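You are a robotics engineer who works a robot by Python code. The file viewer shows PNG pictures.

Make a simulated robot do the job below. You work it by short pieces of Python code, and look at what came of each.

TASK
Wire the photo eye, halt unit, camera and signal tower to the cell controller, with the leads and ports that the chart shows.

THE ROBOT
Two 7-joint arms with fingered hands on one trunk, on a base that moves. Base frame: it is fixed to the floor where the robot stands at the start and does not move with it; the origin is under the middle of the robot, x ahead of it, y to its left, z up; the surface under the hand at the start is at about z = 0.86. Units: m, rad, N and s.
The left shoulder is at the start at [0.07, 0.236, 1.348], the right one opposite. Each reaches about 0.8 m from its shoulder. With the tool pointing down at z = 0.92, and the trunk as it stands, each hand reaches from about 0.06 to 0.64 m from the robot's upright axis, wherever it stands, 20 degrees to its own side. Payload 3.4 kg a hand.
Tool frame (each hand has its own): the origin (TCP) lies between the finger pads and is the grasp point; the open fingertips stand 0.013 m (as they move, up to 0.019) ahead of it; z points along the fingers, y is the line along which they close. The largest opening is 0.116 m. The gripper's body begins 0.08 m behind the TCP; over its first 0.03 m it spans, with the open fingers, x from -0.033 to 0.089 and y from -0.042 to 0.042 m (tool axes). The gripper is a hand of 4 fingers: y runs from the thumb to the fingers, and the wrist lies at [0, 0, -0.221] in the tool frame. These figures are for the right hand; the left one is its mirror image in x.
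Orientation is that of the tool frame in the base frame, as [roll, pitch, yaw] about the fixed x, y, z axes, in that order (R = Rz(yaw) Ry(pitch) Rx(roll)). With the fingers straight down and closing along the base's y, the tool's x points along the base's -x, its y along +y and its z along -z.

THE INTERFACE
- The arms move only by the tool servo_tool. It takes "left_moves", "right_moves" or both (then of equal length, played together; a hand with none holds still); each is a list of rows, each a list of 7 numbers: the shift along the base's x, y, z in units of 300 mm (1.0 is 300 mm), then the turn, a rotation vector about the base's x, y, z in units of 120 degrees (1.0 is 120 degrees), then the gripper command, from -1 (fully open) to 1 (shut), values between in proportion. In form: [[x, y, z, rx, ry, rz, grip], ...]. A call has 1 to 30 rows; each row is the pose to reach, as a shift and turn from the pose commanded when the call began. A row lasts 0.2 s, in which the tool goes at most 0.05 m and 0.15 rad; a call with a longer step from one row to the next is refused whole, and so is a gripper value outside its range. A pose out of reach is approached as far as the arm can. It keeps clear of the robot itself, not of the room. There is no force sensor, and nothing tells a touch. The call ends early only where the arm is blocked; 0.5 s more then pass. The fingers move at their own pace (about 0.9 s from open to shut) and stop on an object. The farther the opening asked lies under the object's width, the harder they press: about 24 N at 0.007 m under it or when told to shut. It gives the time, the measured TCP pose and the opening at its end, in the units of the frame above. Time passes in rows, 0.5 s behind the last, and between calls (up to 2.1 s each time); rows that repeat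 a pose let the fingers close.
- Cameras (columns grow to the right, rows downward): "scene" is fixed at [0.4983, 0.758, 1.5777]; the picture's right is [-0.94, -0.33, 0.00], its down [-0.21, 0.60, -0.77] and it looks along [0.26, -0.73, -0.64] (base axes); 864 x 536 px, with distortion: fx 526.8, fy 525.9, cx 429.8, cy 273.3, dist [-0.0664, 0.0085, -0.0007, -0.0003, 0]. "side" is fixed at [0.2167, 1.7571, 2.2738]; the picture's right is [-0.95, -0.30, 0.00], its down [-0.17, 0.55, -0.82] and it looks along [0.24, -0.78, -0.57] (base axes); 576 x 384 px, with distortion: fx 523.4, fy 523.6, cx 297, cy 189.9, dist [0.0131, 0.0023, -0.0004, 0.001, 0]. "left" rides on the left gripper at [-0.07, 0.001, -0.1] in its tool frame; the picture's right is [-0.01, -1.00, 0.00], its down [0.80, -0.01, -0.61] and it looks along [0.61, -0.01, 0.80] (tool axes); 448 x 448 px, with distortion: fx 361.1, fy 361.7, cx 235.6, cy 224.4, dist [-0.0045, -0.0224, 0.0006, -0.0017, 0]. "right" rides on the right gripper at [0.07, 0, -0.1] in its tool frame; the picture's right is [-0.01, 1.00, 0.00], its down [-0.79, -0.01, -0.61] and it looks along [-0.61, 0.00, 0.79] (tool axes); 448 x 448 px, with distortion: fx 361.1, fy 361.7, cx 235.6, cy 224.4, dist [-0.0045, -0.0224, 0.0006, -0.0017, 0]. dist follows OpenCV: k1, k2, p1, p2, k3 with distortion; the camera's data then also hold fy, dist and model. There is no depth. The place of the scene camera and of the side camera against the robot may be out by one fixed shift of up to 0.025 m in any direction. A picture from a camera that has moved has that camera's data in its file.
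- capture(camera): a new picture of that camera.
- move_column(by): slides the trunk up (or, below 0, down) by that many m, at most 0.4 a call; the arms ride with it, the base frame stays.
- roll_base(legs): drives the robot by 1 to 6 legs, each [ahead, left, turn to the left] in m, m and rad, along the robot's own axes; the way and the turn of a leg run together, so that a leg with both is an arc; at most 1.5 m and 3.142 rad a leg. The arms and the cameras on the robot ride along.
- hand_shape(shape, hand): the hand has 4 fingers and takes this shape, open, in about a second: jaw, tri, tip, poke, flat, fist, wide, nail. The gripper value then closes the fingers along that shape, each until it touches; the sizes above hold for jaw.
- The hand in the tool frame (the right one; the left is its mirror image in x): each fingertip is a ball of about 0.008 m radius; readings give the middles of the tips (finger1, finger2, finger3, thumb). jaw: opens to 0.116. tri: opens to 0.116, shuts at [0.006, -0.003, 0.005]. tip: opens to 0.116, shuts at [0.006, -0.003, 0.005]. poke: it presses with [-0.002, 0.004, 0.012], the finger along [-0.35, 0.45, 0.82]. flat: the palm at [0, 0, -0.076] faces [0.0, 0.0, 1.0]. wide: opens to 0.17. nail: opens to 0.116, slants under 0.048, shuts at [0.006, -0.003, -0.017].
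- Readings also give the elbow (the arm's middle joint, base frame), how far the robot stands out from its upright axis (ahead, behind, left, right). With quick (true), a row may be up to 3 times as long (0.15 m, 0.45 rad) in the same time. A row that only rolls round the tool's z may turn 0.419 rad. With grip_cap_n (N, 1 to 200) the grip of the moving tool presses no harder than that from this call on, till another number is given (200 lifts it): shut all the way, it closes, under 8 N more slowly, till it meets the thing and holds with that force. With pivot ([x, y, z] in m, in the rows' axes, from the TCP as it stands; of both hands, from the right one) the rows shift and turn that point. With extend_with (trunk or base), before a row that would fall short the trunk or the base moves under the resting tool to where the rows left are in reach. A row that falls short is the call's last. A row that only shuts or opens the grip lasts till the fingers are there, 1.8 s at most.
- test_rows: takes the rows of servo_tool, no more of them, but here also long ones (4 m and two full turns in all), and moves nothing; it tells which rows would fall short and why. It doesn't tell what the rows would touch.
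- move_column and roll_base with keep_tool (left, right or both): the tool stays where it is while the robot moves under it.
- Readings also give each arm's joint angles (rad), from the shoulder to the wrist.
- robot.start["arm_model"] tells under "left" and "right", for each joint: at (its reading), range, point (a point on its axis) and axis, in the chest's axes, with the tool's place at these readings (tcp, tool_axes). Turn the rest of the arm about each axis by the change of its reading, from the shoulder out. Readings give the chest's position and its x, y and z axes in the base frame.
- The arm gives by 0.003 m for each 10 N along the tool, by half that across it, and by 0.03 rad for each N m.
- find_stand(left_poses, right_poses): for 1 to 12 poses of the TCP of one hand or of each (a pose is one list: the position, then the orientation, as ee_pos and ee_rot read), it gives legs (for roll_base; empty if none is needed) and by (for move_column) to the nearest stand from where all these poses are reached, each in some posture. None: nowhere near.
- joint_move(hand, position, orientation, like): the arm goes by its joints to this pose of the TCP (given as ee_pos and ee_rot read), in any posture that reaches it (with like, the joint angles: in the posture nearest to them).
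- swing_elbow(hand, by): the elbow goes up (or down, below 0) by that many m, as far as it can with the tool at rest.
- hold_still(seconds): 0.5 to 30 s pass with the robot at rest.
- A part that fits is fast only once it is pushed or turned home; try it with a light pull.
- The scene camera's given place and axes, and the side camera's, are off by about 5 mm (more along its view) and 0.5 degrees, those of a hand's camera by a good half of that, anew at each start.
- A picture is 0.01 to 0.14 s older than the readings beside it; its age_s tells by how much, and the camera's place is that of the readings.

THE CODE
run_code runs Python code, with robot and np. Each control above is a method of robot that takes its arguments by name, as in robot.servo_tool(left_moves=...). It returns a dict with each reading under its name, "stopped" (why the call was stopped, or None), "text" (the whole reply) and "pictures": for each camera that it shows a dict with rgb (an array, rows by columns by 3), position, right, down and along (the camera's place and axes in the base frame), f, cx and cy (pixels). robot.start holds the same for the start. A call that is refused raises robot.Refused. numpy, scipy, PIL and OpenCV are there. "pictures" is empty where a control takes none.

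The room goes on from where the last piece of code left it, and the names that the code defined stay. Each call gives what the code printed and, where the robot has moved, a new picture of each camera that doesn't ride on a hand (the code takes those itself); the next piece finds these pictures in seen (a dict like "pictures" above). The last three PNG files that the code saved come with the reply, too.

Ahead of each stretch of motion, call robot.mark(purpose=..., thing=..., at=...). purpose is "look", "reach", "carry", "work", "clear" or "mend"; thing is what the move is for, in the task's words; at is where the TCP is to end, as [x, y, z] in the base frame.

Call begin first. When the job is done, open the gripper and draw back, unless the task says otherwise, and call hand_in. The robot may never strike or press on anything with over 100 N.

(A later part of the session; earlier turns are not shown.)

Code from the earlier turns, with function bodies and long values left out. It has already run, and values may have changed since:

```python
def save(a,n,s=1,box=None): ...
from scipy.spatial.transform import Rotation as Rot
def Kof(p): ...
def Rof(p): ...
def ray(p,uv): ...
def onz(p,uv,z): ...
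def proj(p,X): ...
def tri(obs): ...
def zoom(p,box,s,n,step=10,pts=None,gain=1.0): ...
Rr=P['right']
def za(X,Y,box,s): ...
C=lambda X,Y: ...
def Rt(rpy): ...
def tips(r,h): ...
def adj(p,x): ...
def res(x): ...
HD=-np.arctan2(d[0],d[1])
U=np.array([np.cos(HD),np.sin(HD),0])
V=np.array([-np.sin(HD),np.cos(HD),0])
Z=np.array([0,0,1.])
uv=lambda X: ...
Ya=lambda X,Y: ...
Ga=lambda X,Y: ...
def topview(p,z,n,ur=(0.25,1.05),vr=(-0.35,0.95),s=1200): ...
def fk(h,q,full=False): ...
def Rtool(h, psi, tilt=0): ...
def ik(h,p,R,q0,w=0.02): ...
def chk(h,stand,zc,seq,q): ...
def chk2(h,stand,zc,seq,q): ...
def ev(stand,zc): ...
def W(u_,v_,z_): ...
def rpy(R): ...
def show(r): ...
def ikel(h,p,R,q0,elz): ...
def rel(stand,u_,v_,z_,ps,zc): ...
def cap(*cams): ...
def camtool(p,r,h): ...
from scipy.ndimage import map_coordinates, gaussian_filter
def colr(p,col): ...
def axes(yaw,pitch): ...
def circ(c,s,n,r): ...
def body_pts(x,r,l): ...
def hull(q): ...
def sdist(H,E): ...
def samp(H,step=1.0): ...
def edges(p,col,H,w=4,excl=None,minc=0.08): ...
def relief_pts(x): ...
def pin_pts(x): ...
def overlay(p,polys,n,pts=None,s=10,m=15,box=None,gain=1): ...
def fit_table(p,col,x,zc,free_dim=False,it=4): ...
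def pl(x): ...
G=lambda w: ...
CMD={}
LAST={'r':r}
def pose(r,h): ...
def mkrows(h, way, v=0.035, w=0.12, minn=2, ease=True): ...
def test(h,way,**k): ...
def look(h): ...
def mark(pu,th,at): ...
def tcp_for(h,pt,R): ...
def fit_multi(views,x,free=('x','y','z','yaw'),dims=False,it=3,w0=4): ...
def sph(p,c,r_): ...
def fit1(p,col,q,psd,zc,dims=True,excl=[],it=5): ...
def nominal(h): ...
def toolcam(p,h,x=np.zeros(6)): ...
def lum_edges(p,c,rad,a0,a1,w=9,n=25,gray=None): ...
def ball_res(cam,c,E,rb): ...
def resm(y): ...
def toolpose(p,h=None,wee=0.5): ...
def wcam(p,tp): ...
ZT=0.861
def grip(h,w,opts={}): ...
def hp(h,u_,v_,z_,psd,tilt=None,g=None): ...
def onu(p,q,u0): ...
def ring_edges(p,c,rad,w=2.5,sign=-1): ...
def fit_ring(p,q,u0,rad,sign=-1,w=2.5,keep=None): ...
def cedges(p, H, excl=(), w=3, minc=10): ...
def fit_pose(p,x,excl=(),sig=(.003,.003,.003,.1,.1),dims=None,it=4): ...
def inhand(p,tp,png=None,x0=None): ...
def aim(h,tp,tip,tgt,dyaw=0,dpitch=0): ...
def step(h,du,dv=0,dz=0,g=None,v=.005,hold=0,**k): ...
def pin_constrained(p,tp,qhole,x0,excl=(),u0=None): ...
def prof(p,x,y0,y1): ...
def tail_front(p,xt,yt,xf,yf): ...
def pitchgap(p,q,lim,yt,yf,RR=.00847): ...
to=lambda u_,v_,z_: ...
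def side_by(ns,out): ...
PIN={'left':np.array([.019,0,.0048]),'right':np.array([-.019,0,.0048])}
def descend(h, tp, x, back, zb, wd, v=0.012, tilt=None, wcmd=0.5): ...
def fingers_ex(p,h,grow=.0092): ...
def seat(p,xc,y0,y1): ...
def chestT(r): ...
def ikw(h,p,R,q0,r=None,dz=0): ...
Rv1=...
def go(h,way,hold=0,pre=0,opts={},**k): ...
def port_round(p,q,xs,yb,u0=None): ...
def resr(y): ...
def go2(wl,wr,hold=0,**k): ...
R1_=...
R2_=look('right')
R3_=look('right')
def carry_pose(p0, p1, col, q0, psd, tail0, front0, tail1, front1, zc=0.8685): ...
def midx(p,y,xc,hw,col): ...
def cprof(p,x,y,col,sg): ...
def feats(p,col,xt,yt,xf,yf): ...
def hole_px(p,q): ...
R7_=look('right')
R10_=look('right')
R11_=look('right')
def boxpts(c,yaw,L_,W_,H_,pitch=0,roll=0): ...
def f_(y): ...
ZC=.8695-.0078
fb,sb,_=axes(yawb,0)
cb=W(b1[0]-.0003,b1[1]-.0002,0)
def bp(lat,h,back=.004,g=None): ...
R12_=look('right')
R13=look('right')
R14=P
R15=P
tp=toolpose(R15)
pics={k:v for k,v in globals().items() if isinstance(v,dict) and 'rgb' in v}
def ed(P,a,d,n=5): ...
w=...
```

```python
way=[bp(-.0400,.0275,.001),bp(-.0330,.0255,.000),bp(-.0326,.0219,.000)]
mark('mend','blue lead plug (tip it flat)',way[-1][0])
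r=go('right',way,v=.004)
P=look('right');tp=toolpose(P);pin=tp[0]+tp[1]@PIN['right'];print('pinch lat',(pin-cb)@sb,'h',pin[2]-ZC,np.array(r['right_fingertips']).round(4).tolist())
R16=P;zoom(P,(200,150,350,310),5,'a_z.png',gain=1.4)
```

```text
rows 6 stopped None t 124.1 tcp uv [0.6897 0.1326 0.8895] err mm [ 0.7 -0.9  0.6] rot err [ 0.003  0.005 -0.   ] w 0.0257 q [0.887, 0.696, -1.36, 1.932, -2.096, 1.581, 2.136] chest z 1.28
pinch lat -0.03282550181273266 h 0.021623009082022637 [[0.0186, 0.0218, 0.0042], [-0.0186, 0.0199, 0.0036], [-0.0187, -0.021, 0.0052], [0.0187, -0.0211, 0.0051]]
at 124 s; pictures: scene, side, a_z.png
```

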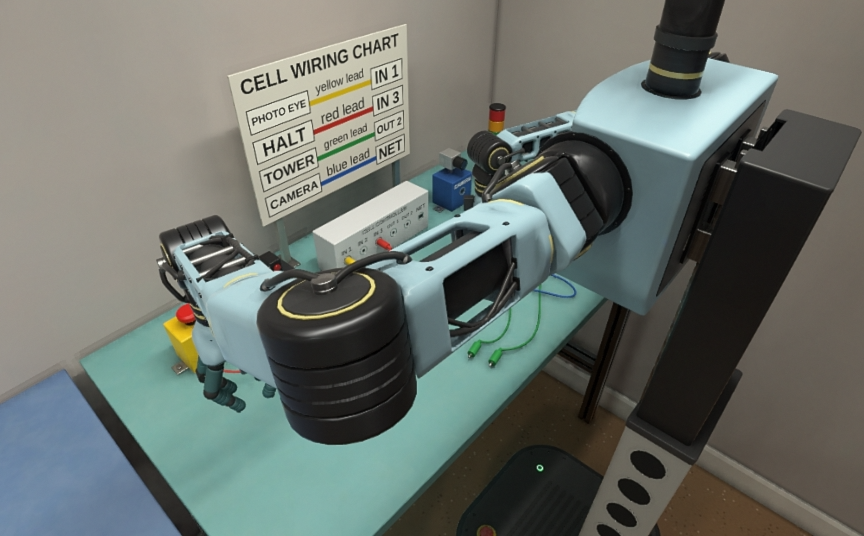

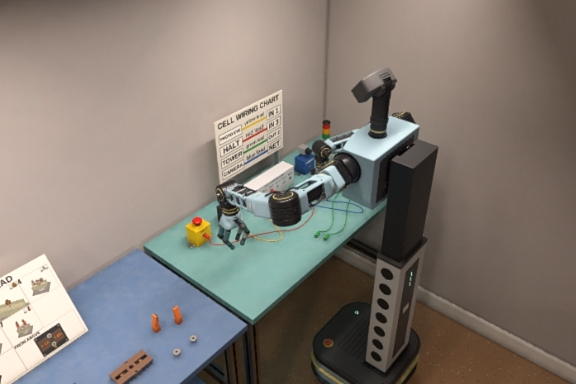

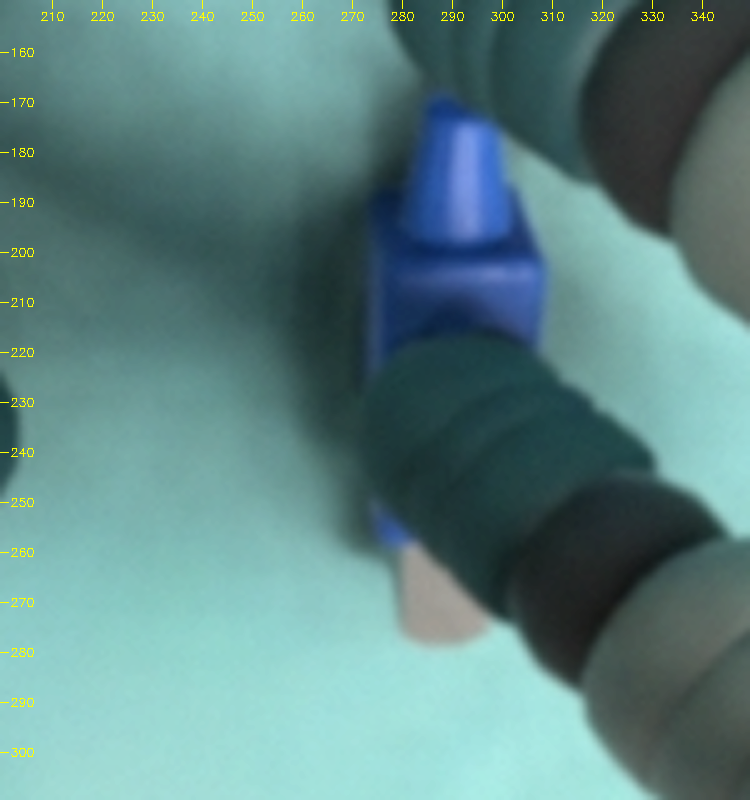

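```python
way=[bp(-.0376,.0228,0),bp(-.0435,.0230,0),bp(-.0479,.0224,0),bp(-.0528,.0208,0)]
mark('work','blue lead plug (tip it flat)',way[-1][0])
r=go('right',way,v=.003)
P=look('right');tp=toolpose(P);pin=tp[0]+tp[1]@PIN['right'];print('pinch lat',(pin-cb)@sb,'h',pin[2]-ZC,np.array(r['right_fingertips']).round(4).tolist())
R17=P;zoom(P,(220,130,370,310),5,'a_z.png',gain=1.4);save(P['rgb'],'a_right.png',2)
```

```text
rows 8 stopped None t 126.0 tcp uv [0.7013 0.1147 0.8879] err mm [ 0.5 -2.5  0.1] rot err [0.003 0.007 0.002] w 0.0256 q [0.89, 0.731, -1.346, 1.902, -2.08, 1.562, 2.077] chest z 1.2799
pinch lat -0.05385521620686864 h 0.019722178853707528 [[0.0186, 0.0218, 0.0042], [-0.0187, 0.0211, 0.0053], [-0.0187, -0.021, 0.0052], [0.0187, -0.0211, 0.0051]]
at 126 s; pictures: scene, side, a_z.png, a_right.png
```

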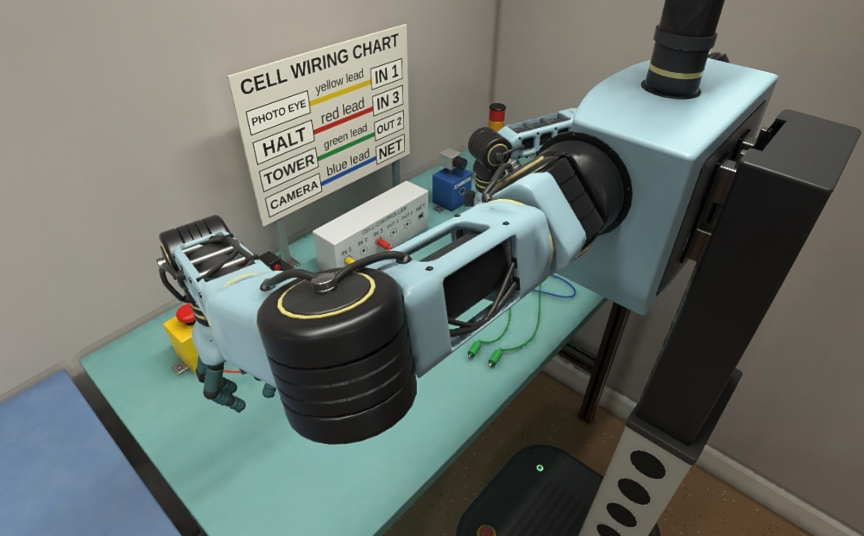

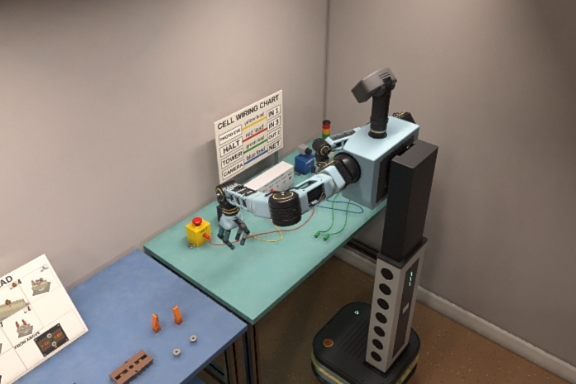

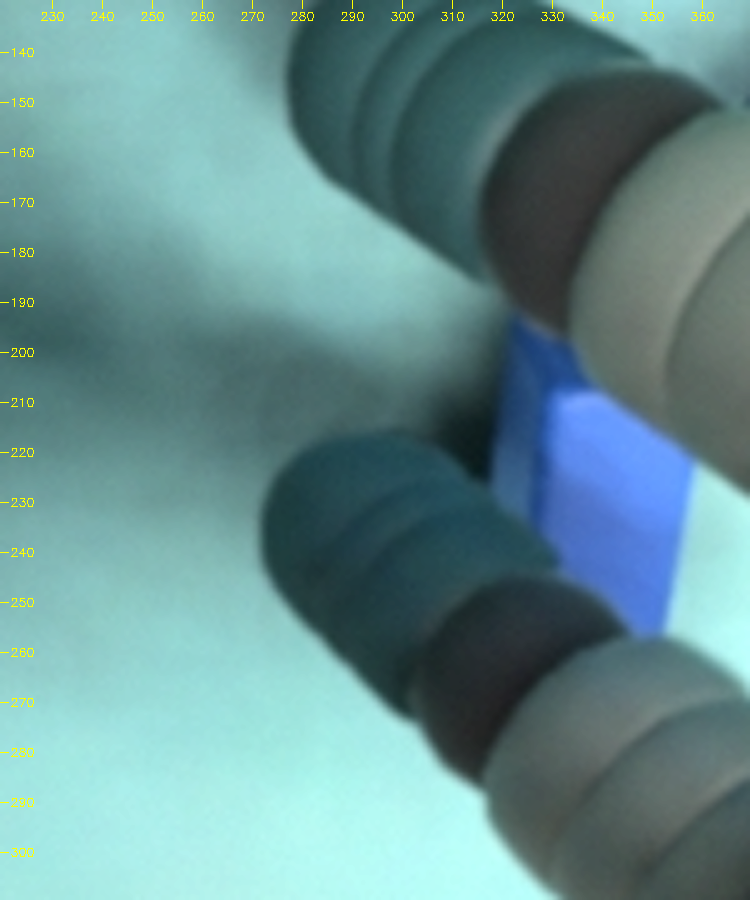

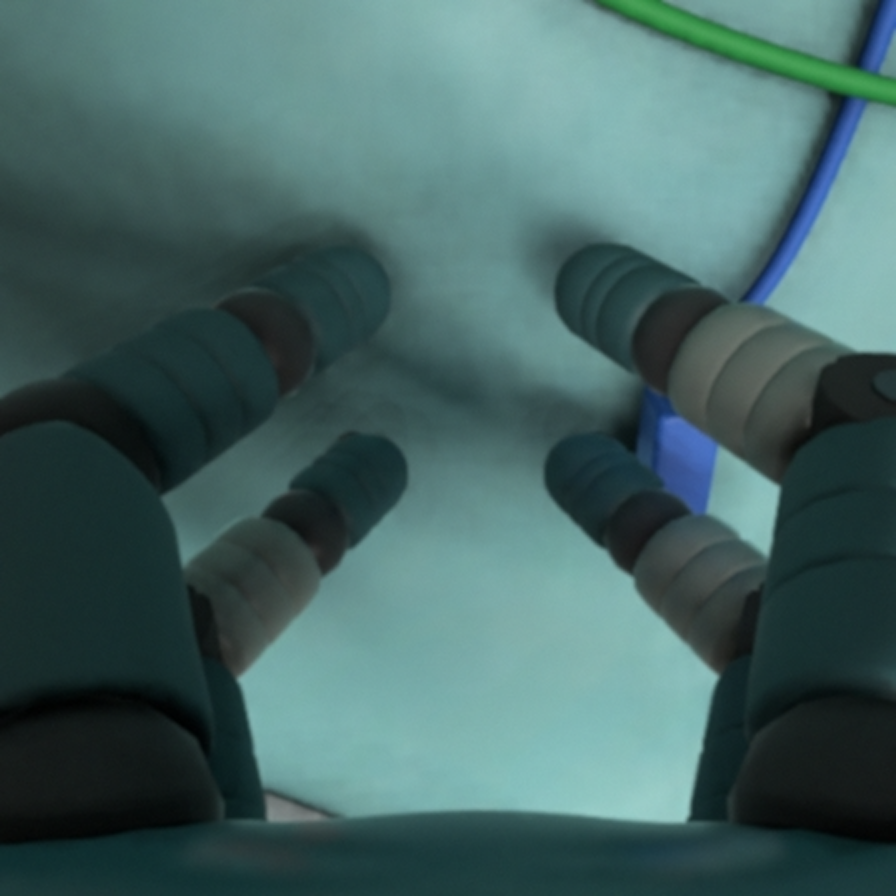

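```python
def edx(P,x,y,n=3):return ed(P,(x,y),(1,0),n)
for nm,P,qs in(('13',R13,[(291,213)]),('14',R14,[(311,212),(310.5,220)]),('15',R15,[(347,218),(345,232),(343.5,244)]),('16',R16,[(308,208),(307.5,216)]),('17',R17,[(357.5,227),(355,240),(353,251)])):
    tp=toolpose(P);w=wcam(P,tp);o=[]
    for q in qs:
        e=edx(P,*q);X=onz(w,e,ZT+.0134);o.append((e.round(1).tolist(),round((X-cb)@sb*1e3,1),round((X-cb)@fb*1e3,1)))
    print(nm,o,'cam',uv(w['position']),uv(P['position']))
# table-fixed check: blue/green crossing
zoom(R15,(330,0,448,170),4,'t1.png');zoom(R17,(330,0,448,170),4,'t2.png');zoom(R16,(300,0,418,170),4,'t3.png');side_by(['t1.png','t3.png','t2.png'],'a1.png')
```

```text
13 [([290.3, 213.0], np.float64(-2.8), np.float64(-10.7))] cam [0.631  0.1005 0.9956] [0.6302 0.0997 0.9939]
14 [([311.1, 212.0], np.float64(-2.9), np.float64(-8.6)), ([310.3, 220.0], np.float64(-2.8), np.float64(-4.8))] cam [0.6374 0.0948 0.996 ] [0.6358 0.0944 0.9947]
15 [([347.5, 218.0], np.float64(-5.4), np.float64(-2.5)), ([345.3, 232.0], np.float64(-5.2), np.float64(4.5)), ([343.5, 244.0], np.float64(-5.0), np.float64(10.8))] cam [0.6492 0.0805 1.0003] [0.6486 0.0793 0.9984]
16 [([308.5, 208.0], np.float64(-4.8), np.float64(-8.5)), ([307.2, 216.0], np.float64(-4.9), np.float64(-4.8))] cam [0.6393 0.0959 0.9956] [0.6376 0.0947 0.9943]
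17 [([357.6, 227.0], np.float64(-5.8), np.float64(-1.5)), ([355.3, 240.0], np.float64(-5.6), np.float64(4.8)), ([353.3, 251.0], np.float64(-5.5), np.float64(10.5))] cam [0.6514 0.0784 0.9939] [0.6497 0.0777 0.9923]
at 126 s; pictures: a1.png
```

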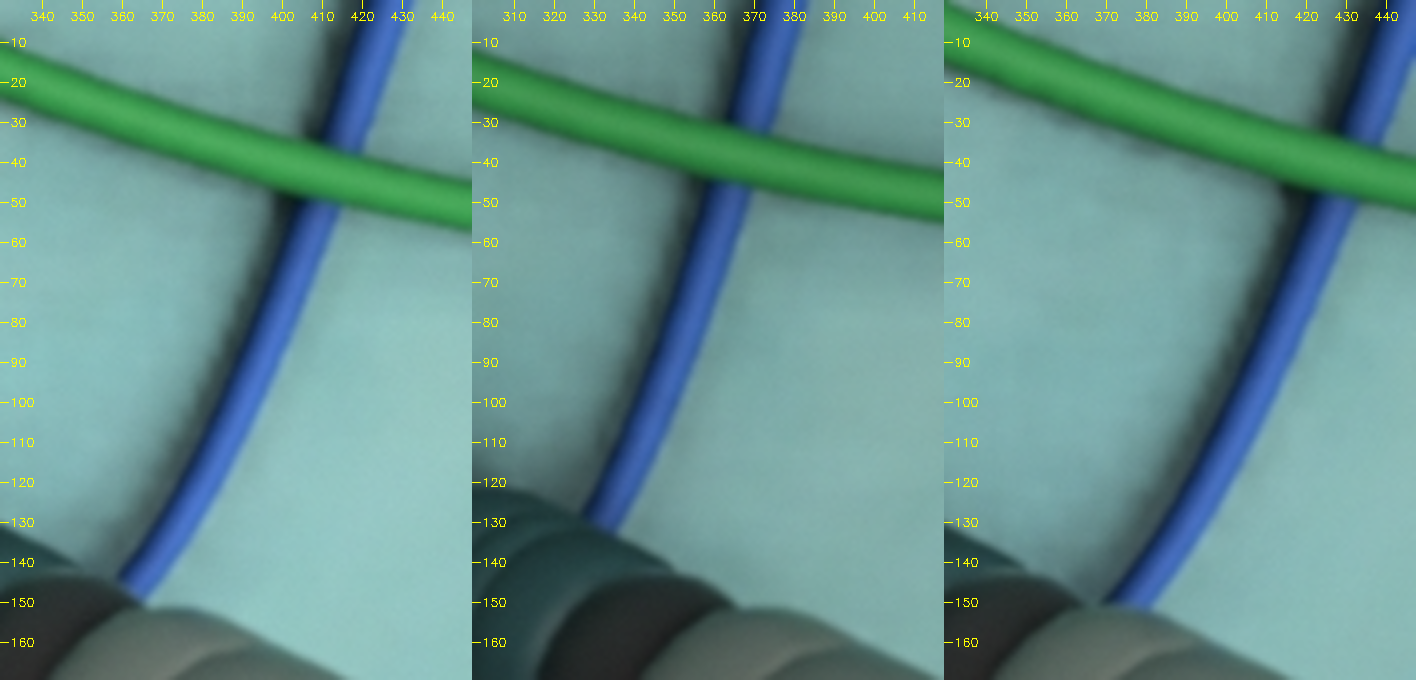

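```python
BL,BW,BH,NL=.0268,.0125,.0142,.0133
PG=np.array([-0.019,0,0.0048])   # giver (left hand): camera-side pair
def frame(psd,rho=0,pitch=0):
    f,s,n=axes(np.radians(psd)+HD,np.radians(pitch));r=np.radians(rho)
    return f,s*np.cos(r)-n*np.sin(r),n*np.cos(r)+s*np.sin(r)
def Rfrom(h,f,up,tilt):
    t=np.radians(tilt);z=-up;z2=np.cos(t)*z+np.sin(t)*f;f2=np.cos(t)*f-np.sin(t)*z;x=f2 if h=='left' else -f2
    return np.column_stack([x,np.cross(z2,x),z2])
AH=BL/2+.0075; TB=.005
def giver(c,psd,rho,up=0,g=None,tilt=4):
    f,s,n=frame(psd,rho);R=Rfrom('left',f,n,tilt);return (c+f*AH+n*(.0012+up)-R@PG,R,g)
def taker(c,psd,rho,up=0,g=None,tilt=0):
    f,s,n=frame(psd,rho);R=Rfrom('right',f,-s,tilt);return (c-f*TB-s*up-R@PIN['right'],R,g)
c1=cb+fb*.0029+sb*(-.0118)+Z*(ZT+BH/2);print(uv(c1))
ql=LAST['r']['left_joint angles'];qr=LAST['r']['right_joint angles']
c,Rc=chestT(LAST['r'])
def rep(h,w,q0,n=''):
    q,e,ea,el=ikw(h,w[0],w[1],q0);print(n,h,q.round(2),round(e,4),round(ea,3),'elbow',uv(c+Rc@el));return q
q1=rep('left',giver(c1,38,0),ql,'pick b1')
q2=rep('left',giver(W(.693,.2407,.868),58,0),ql,'pick b2')
for pos in((.69,.16,.93),(.70,.24,.93)):
  for psd in(0,20,38):
    for rho in(45,55):
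        rep('left',giver(W(*pos),psd,rho),q1,str((pos[1],psd,rho)));rep('right',taker(W(*pos),psd,rho),qr,'            ')
```

```text
[0.6944 0.1622 0.8681]
pick b1 left [ 0.87 -0.03 -1.34  1.31  0.76 -1.62  0.33] 0.0 0.001 elbow [0.5954 0.4581 1.1084]
pick b2 left [ 0.74  0.25 -1.22  1.63  0.71 -1.72  0.62] 0.0 0.001 elbow [0.5728 0.5354 1.0849]
(0.16, 0, 45) left [ 0.65  0.41 -1.11  1.73  1.1  -0.96 -0.56] 0.0 0.001 elbow [0.5515 0.5788 1.0796]
             right [ 0.56  1.15 -1.11  2.09 -1.49  0.79  2.15] 0.0 0.001 elbow [ 0.4698 -0.2177  1.1736]
(0.16, 0, 55) left [ 0.5   0.42 -0.98  1.71  1.23 -0.86 -0.8 ] 0.0 0.001 elbow [0.5212 0.5829 1.0593]
             right [ 0.65  1.1  -1.14  2.15 -1.74  0.94  2.43] 0.0 0.001 elbow [ 0.4858 -0.2095  1.1695]
(0.16, 20, 45) left [ 0.65  0.5  -1.24  1.94  0.66 -0.88  0.09] 0.0 0.001 elbow [0.5425 0.602  1.0835]
             right [ 0.58  0.98 -0.99  1.88 -1.36  1.17  1.79] 0.0 0.001 elbow [ 0.4937 -0.1925  1.1453]
(0.16, 20, 55) left [ 0.57  0.58 -1.25  1.94  0.62 -0.62  0.07] 0.0 0.001 elbow [0.523  0.6208 1.08  ]
             right [ 0.68  0.98 -1.08  1.98 -1.55  1.19  2.  ] 0.0 0.0 elbow [ 0.5062 -0.1917  1.1549]
(0.16, 38, 45) left [ 0.55  0.47 -1.27  2.04  0.24 -1.06  0.55] 0.0 0.001 elbow [0.5241 0.5933 1.0656]
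             right [ 0.67  0.81 -0.99  1.68 -1.37  1.48  1.55] 0.0 0.001 elbow [ 0.5263 -0.1604  1.1292]
(0.16, 38, 55) left [ 0.39  0.52 -1.21  2.05  0.06 -0.83  0.56] 0.0 0.001 elbow [0.4872 0.6074 1.052 ]
             right [ 0.74  0.85 -1.07  1.81 -1.5   1.43  1.7 ] 0.0 0.0 elbow [ 0.5315 -0.1668  1.1426]
(0.24, 0, 45) left [ 0.54  0.59 -0.94  1.82  1.24 -1.02 -0.75] 0.0 0.001 elbow [0.5205 0.6279 1.0829]
             right [ 0.54  0.86 -1.07  2.04 -1.78  0.89  2.42] 0.0 0.0 elbow [ 0.5011 -0.168   1.1177]
(0.24, 0, 55) left [ 0.34  0.53 -0.73  1.77  1.36 -1.   -1.  ] 0.0 0.001 elbow [0.4856 0.6166 1.0561]
             right [ 0.62  0.78 -1.09  2.07 -1.96  1.09  2.62] 0.0 0.0 elbow [ 0.5205 -0.1519  1.1147]
(0.24, 20, 45) left [ 0.62  0.76 -1.17  2.03  0.85 -0.78 -0.07] 0.0 0.001 elbow [0.5169 0.6641 1.1103]
             right [ 0.62  0.73 -1.02  1.82 -1.54  1.19  1.98] 0.0 0.0 elbow [ 0.5264 -0.1426  1.1101]
(0.24, 20, 55) left [ 0.62  0.85 -1.26  2.01  0.89 -0.48 -0.11] 0.0 0.001 elbow [0.5068 0.6811 1.121 ]
             right [ 0.71  0.71 -1.1   1.89 -1.71  1.24  2.17] 0.0 0.0 elbow [ 0.5428 -0.1368  1.1192]
(0.24, 38, 45) left [ 0.49  0.75 -1.16  2.17  0.38 -0.92  0.45] 0.0 0.001 elbow [0.4961 0.6605 1.0926]
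             right [ 0.71  0.58 -1.02  1.6  -1.47  1.46  1.68] 0.0 0.001 elbow [ 0.5563 -0.1078  1.1075]
(0.24, 38, 55) left [ 0.31  0.79 -1.07  2.16  0.22 -0.68  0.46] 0.0 0.001 elbow [0.4599 0.6697 1.083 ]
             right [ 0.78  0.6  -1.1   1.71 -1.61  1.44  1.83] 0.0 0.0 elbow [ 0.5652 -0.1108  1.1192]
at 126 s; pictures: none, as the robot has not moved
```

```python
H1=W(.705,.145,.93)
p0,R0_=CMD['right']
wr=[(p0+Z*.03-sb*.004,R0_,None),taker(H1,15,45,.075,G(.027))]
gl=giver(c1,38,0,.027,G(.019),5)
pl_,Rl_=CMD['left']
from scipy.spatial.transform import Slerp
def mix(a,b,t,dp=0,g=None):return (a[0]*(1-t)+b[0]*t+dp,Slerp([0,1],Rot.from_matrix([a[1],b[1]]))(t).as_matrix(),g)
wl=[mix(CMD['left'],gl,.7,Z*.035,G(.019)),mix(CMD['left'],gl,.96,Z*.025,G(.019)),gl]
mark('reach','blue lead plug for CAMERA',gl[0])
r=go2(wl,wr,v=.04,hold=1)
P=look('left');LB1=P;save(P['rgb'],'a_left.png',2)
P=look('right');RB1=P;save(P['rgb'],'a_right.png',2)
```

```text
every row is in reach
left fingertips at the last pose, as now bent (base frame): [[0.729, -0.125, 0.898], [0.766, -0.114, 0.9], [0.755, -0.076, 0.9], [0.719, -0.086, 0.897]]
right fingertips at the l
left 18 None [0.7242 0.188  0.9024] [-1.2  1.5 -0.3] [0.953, -0.003, -1.382, 1.403, 0.852, -1.663, 0.41] 0.0197
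right 18 None [0.6965 0.0835 0.9863] [ 0.1 -0.7 -0.1] [0.675, 1.187, -0.958, 1.901, -1.161, 1.215, 1.758] 0.0261
at 131 s; pictures: scene, side, a_left.png, a_right.png
```

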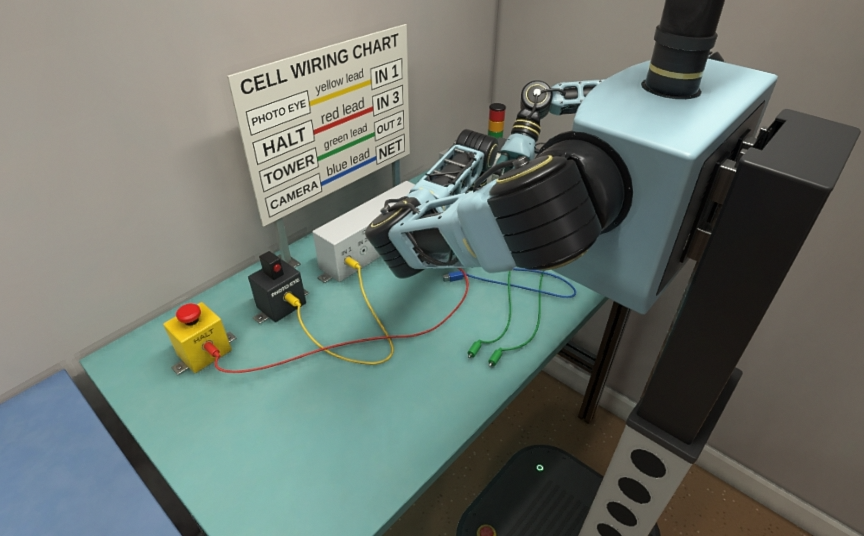

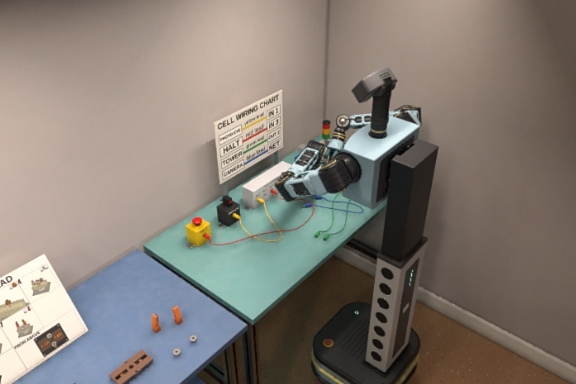

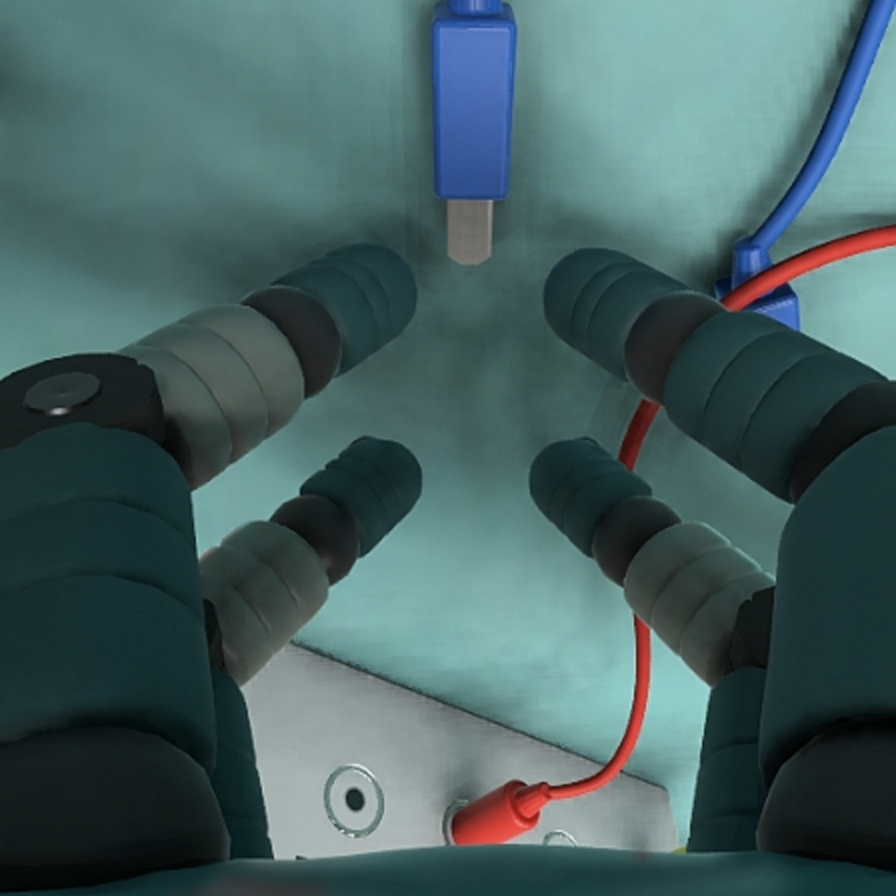

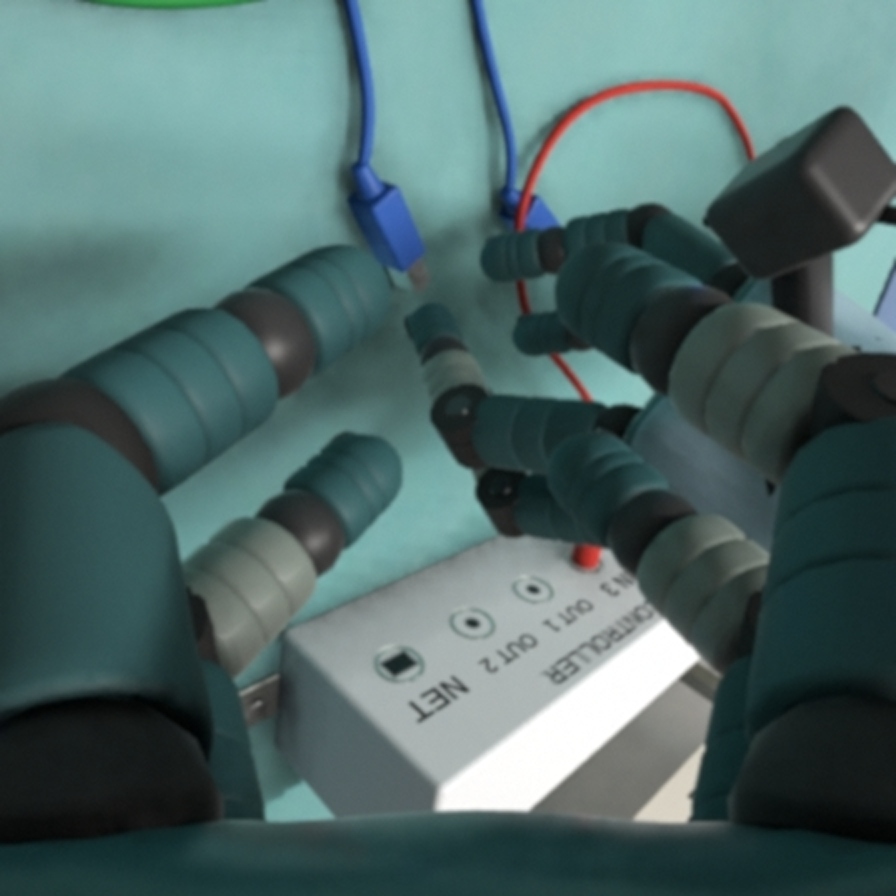

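```python
zoom(LB1,(200,0,280,145),7,'t1.png',gain=1.2);zoom(RB1,(160,45,240,190),7,'t2.png',gain=1.4);side_by(['t1.png','t2.png'],'a1.png')
zoom(RB1,(175,310,225,355),14,'a2.png')
wL=wcam(LB1,toolpose(LB1))
for q in((313,225),(321,310),(325,203),(380,142)):print(q,uv(onz(wL,q,ZT+.003)))
```

```text
(313, 225) [0.7362 0.2449 0.864 ]
(321, 310) [0.7834 0.3025 0.864 ]
(325, 203) [0.723 0.239 0.864]
(380, 142) [0.6872 0.2326 0.864 ]
at 131 s; pictures: a1.png, a2.png
```

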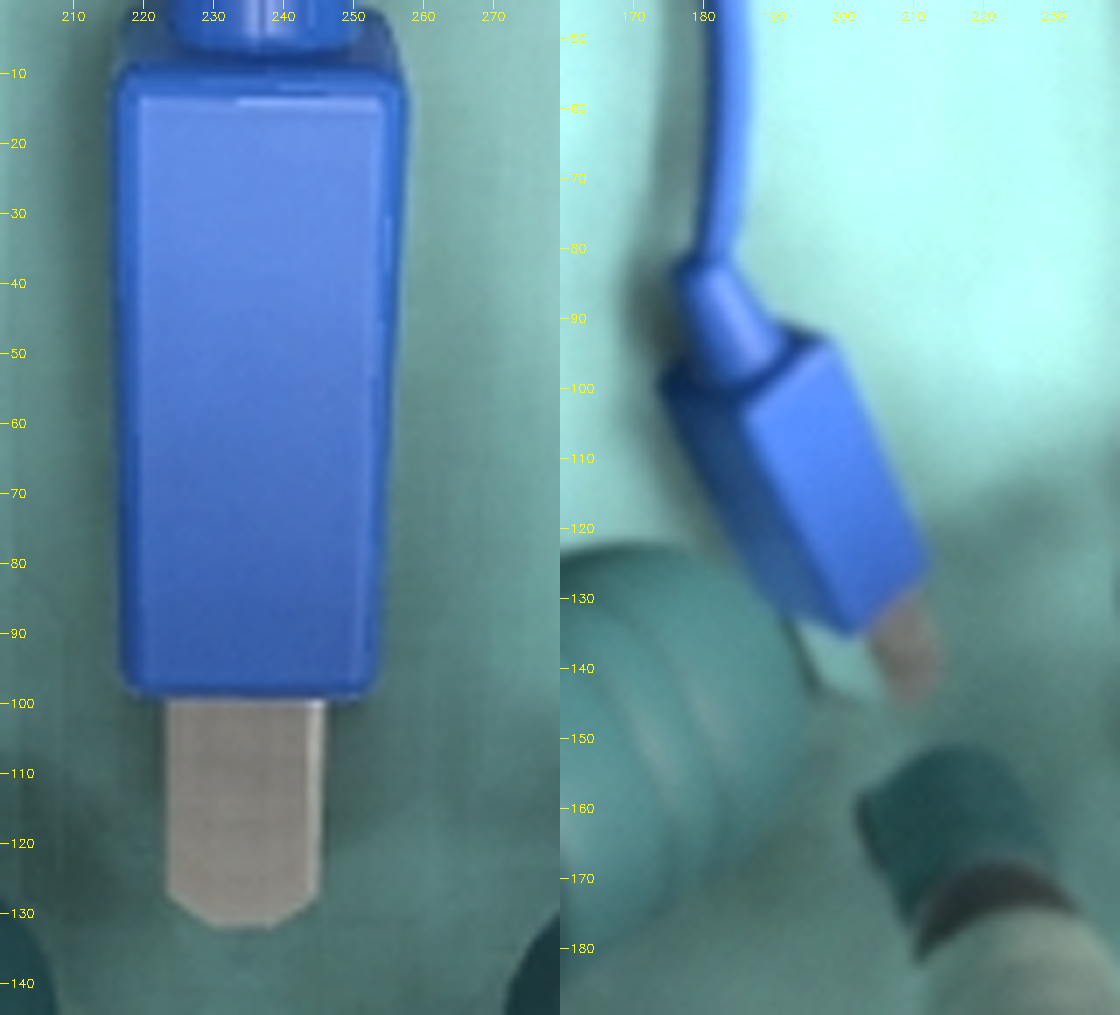

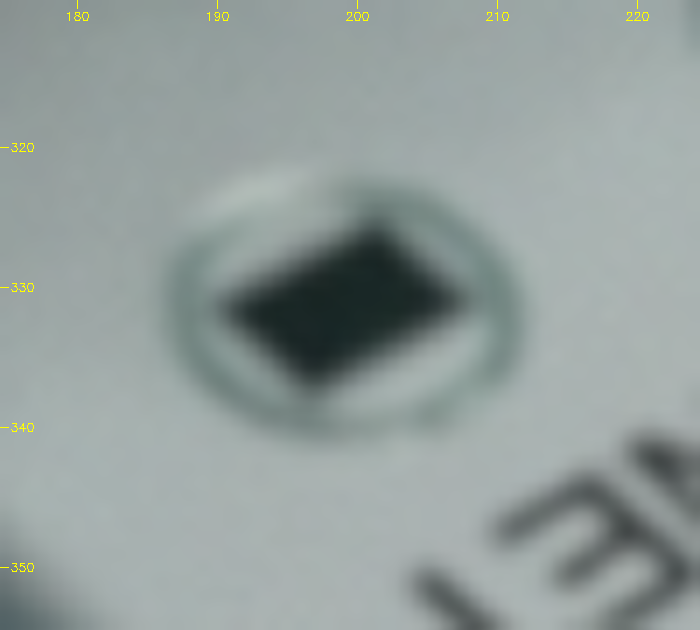

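```python
tpL=toolpose(LB1);wL=wcam(LB1,tpL)
def mid2(P,xl,xr,y):a=ed(P,(xl,y),(1,0),3);b=ed(P,(xr,y),(1,0),3);return a,b
pts=[]
for y,xl,xr in((20,215.5,257.5),(55,216,255.5),(90,216.5,254)):
    a,b=mid2(LB1,xl,xr,y);A=onz(wL,a,ZT+.013);B=onz(wL,b,ZT+.013);pts.append((A+B)/2);print(a,b,np.linalg.norm(A-B),uv((A+B)/2))
F=onz(wL,ed(LB1,(235,99.3),(0,1),3),ZT+.0138);T=onz(wL,ed(LB1,(234.3,132),(0,1),3),ZT+.0125);Rr_=onz(wL,(236.8,9.5),ZT+.013)
d=pts[2]-pts[0];psd=np.degrees(np.arctan2(d@V,d@U));print(psd,uv(F),uv(T),np.linalg.norm((T-F)[:2]),np.linalg.norm((F-Rr_)[:2]))
f,s,n=frame(psd);m=np.mean(pts,0);cL=m+f*((F-m)@f-BL/2);cL[2]=ZT+BH/2;print(uv(cL),uv(c1))
offL=CMD['left'][0]-tpL[0];print('off',uv(offL))
print('pinch now',uv(tpL[0]+tpL[1]@PG), np.array(LAST['r']['left_fingertips']))
```

```text
[216.5  20. ] [257.7  20. ] 0.012403531322081806 [0.6871 0.1573 0.874 ]
[217.4  55. ] [255.6  55. ] 0.012199585222982829 [0.6951 0.1635 0.874 ]
[216.5  90. ] [251.5  90. ] 0.011905965307171163 [0.7045 0.1699 0.874 ]
35.80771174736766 [0.7066 0.172  0.8748] [0.7169 0.1798 0.8735] 0.012937476833365325 0.02716839703488664
[0.6959 0.1638 0.8681] [0.6944 0.1622 0.8681]
off [-0.     -0.0015  0.0001]
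pinch now [0.7109 0.1766 0.8962] [[-0.0193  0.0165  0.0048]
 [ 0.0189  0.0184  0.0042]
 [ 0.0188 -0.0184  0.0048]
 [-0.0184 -0.0171  0.0046]]
at 131 s; pictures: none, as the robot has not moved
```

```python
pts=[onz(wL,q,ZT+.013) for q in((236.6,20),(235.05,90))]+[onz(wL,(234.4,115),ZT+.0122)]
d=pts[2]-pts[0];psd=np.degrees(np.arctan2(d@V,d@U));f,s,n=frame(psd);m=np.mean(pts,0);cL=m+f*((F-m)@f-BL/2);cL[2]=ZT+BH/2;print(psd,uv(cL))
AH=BL/2+.0072
def sh(w,d,g=None):return (w[0]+d,w[1],w[2] if g is None else g)
w0=giver(cL,psd,0,0,G(.019),5);w0=sh(w0,offL*[1,1,0]+Z*.0002)
mark('reach','blue lead plug for CAMERA',w0[0])
r=go('left',[sh(w0,Z*.01),w0],v=.012,hold=1)
P=look('left');tp=toolpose(P);print('pinch',uv(tp[0]+tp[1]@PG));LB2=P;zoom(P,(170,20,310,190),5,'a1.png',gain=1.3)
```

```text
37.128435628924805 [0.6959 0.1638 0.8681]
rows 4 stopped None t 131.7 tcp uv [0.7265 0.1859 0.8772] err mm [-0.6 -0.1  1.3] rot err [0.008 0.004 0.007] w 0.0197 q [0.923, -0.019, -1.408, 1.332, 0.824, -1.6, 0.377] chest z 1.2784
pinch [0.7122 0.1755 0.8707]
at 132 s; pictures: scene, side, a1.png
```

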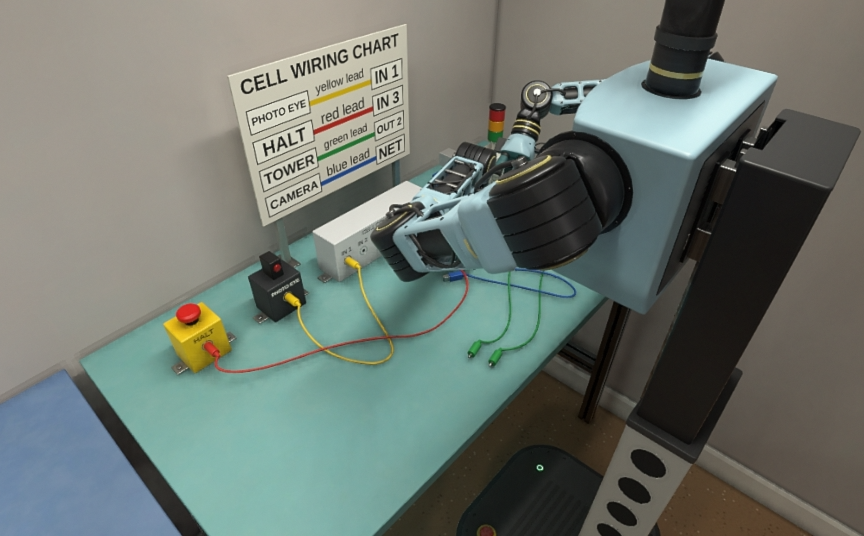

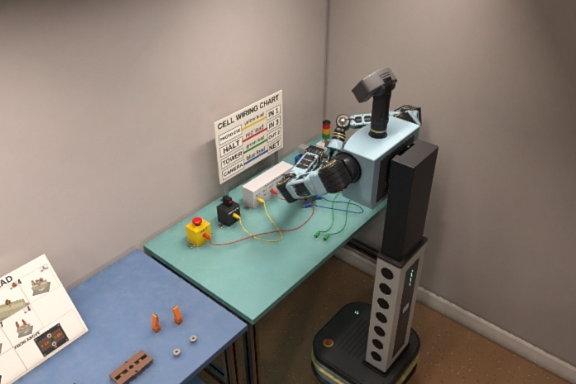

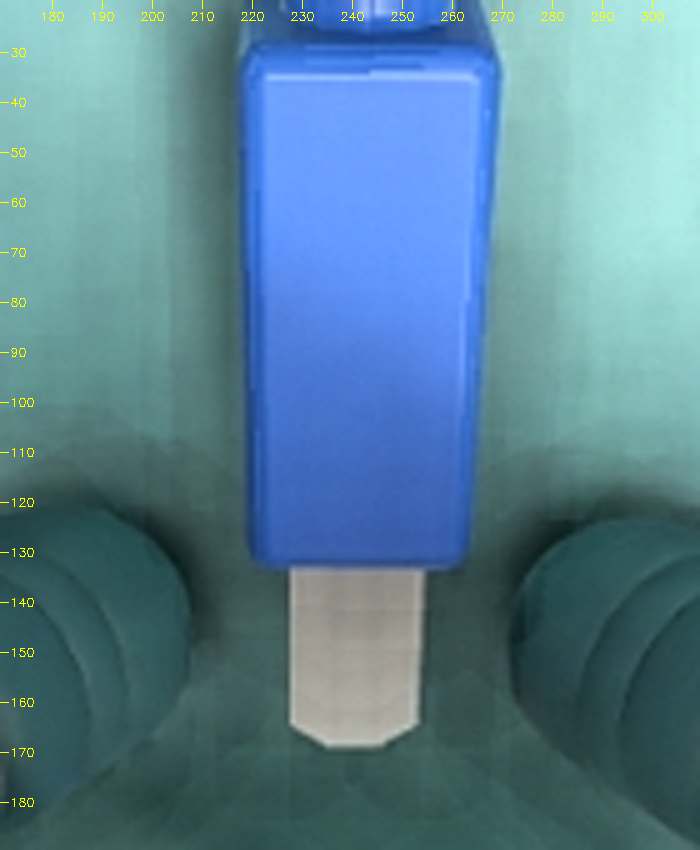

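```python
p,R=CMD['left']
r=go('left',[(p+f*.0012-Z*.0016,R,1.0)],v=.001,hold=4)
P=look('left');tp=toolpose(P);print('pinch',uv(tp[0]+tp[1]@PG),np.array(r['left_fingertips']).round(4).tolist());LB3=P;zoom(P,(170,20,310,190),5,'a1.png',gain=1.3)
RB3=look('right');zoom(RB3,(150,50,330,230),5,'a2.png',gain=1.3)
```

```text
rows 7 stopped None t 133.9 tcp uv [0.7272 0.1856 0.8753] err mm [-0.8 -1.1  1. ] rot err [0.007 0.004 0.007] w 0.0126 q [0.922, -0.017, -1.41, 1.332, 0.824, -1.597, 0.377] chest z 1.2784
pinch [0.7127 0.1752 0.8681] [[-0.018, 0.0068, 0.0019], [0.0188, 0.0049, 0.0012], [0.019, -0.005, 0.0003], [-0.0178, -0.0107, 0.0022]]
at 134 s; pictures: scene, side, a1.png, a2.png
```

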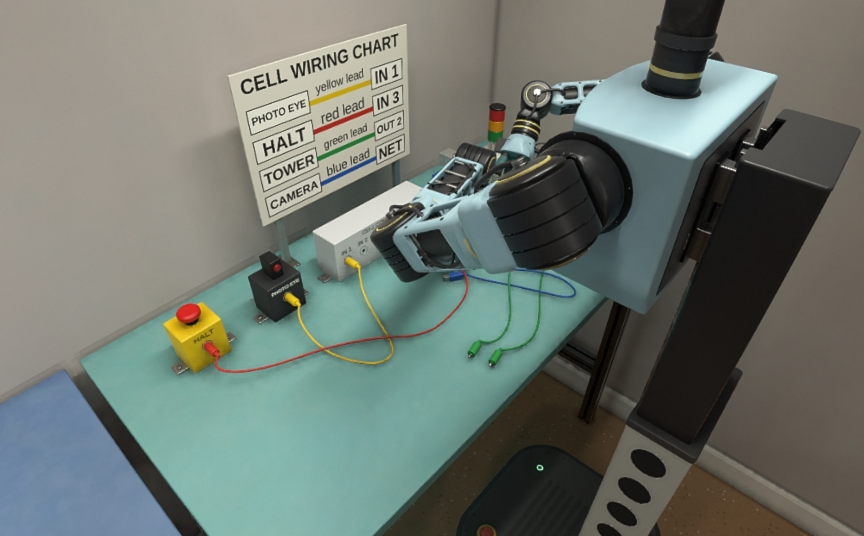

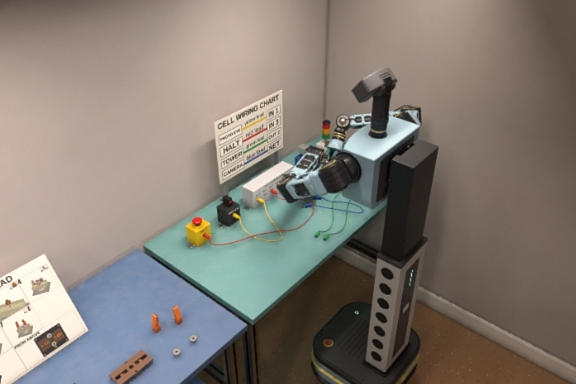

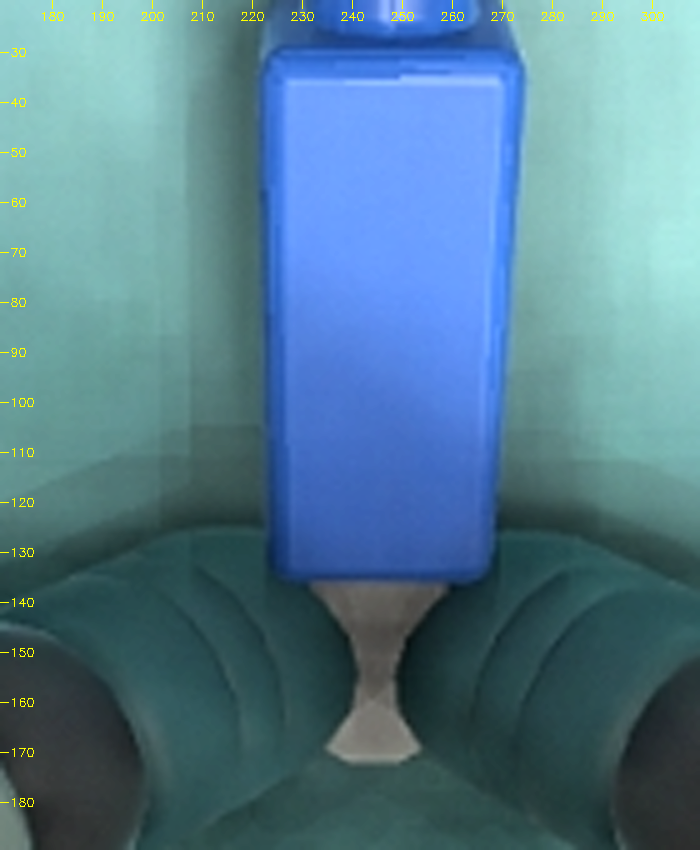

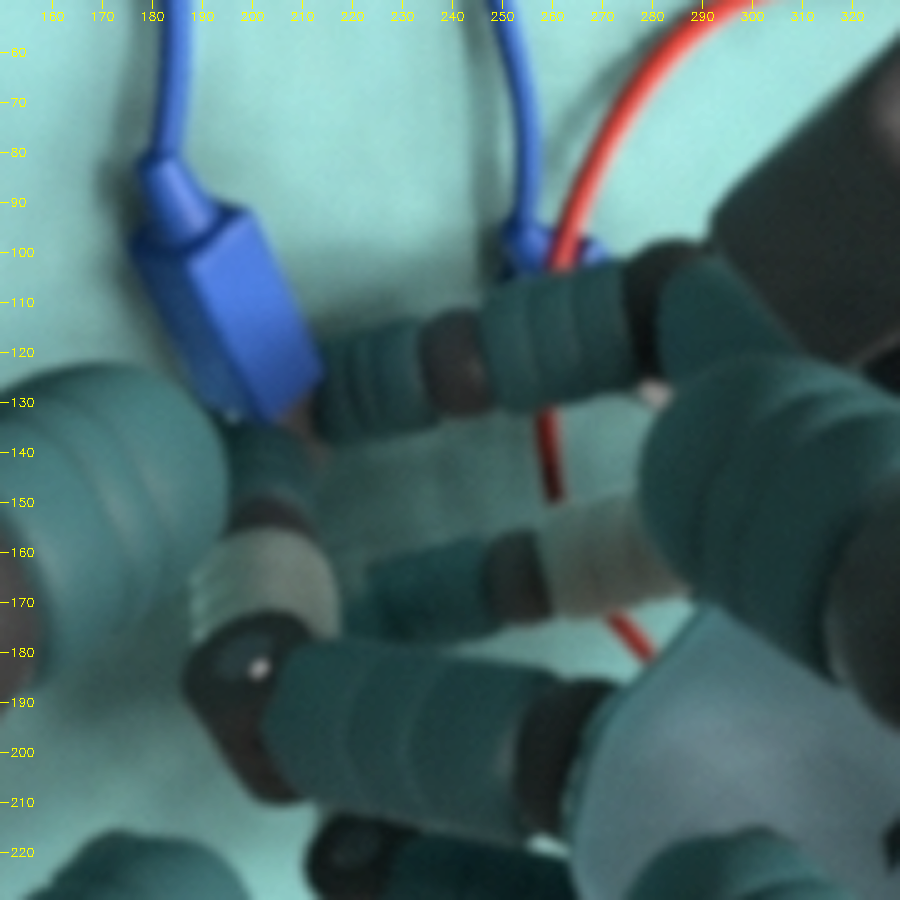

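```python
p,R=CMD['left']
wH=giver(H1,15,45,-.0012,None,5)
way=[(p+Z*.02,R,None),mix(CMD['left'],wH,.55,Z*.012),wH]
mark('carry','blue lead plug for CAMERA (hand over, quarter roll)',wH[0])
t=test('left',way,v=.02)
if t['text'].startswith('every row'):
    r=go('left',way,v=.02,w=.11,hold=1);print(np.array(r['left_fingertips']).round(4).tolist())
    LB4=look('left');RB4=look('right');save(LB4['rgb'],'a_left.png',2);save(RB4['rgb'],'a_right.png',2)
```

```text
11 every row is in reach
left fingertips at the last pose, as now bent (base frame): [[0.727, -0.137, 0.938], [0.765, -0.137, 0.939], [0.766, -0.13, 0.932], [0.729, -0.124, 0.925]]
rows 12 stopped None t 136.8 tcp uv [0.7395 0.1616 0.936 ] err mm [-2.1  2.1  1.4] rot err [ 0.005  0.004 -0.001] w 0.0125 q [0.761, 0.457, -1.312, 1.836, 0.78, -0.827, 0.009] chest z 1.2797
[[-0.018, 0.0068, 0.0019], [0.0188, 0.0049, 0.0012], [0.019, -0.005, 0.0003], [-0.0178, -0.0107, 0.0022]]
at 137 s; pictures: scene, side, a_left.png, a_right.png
```

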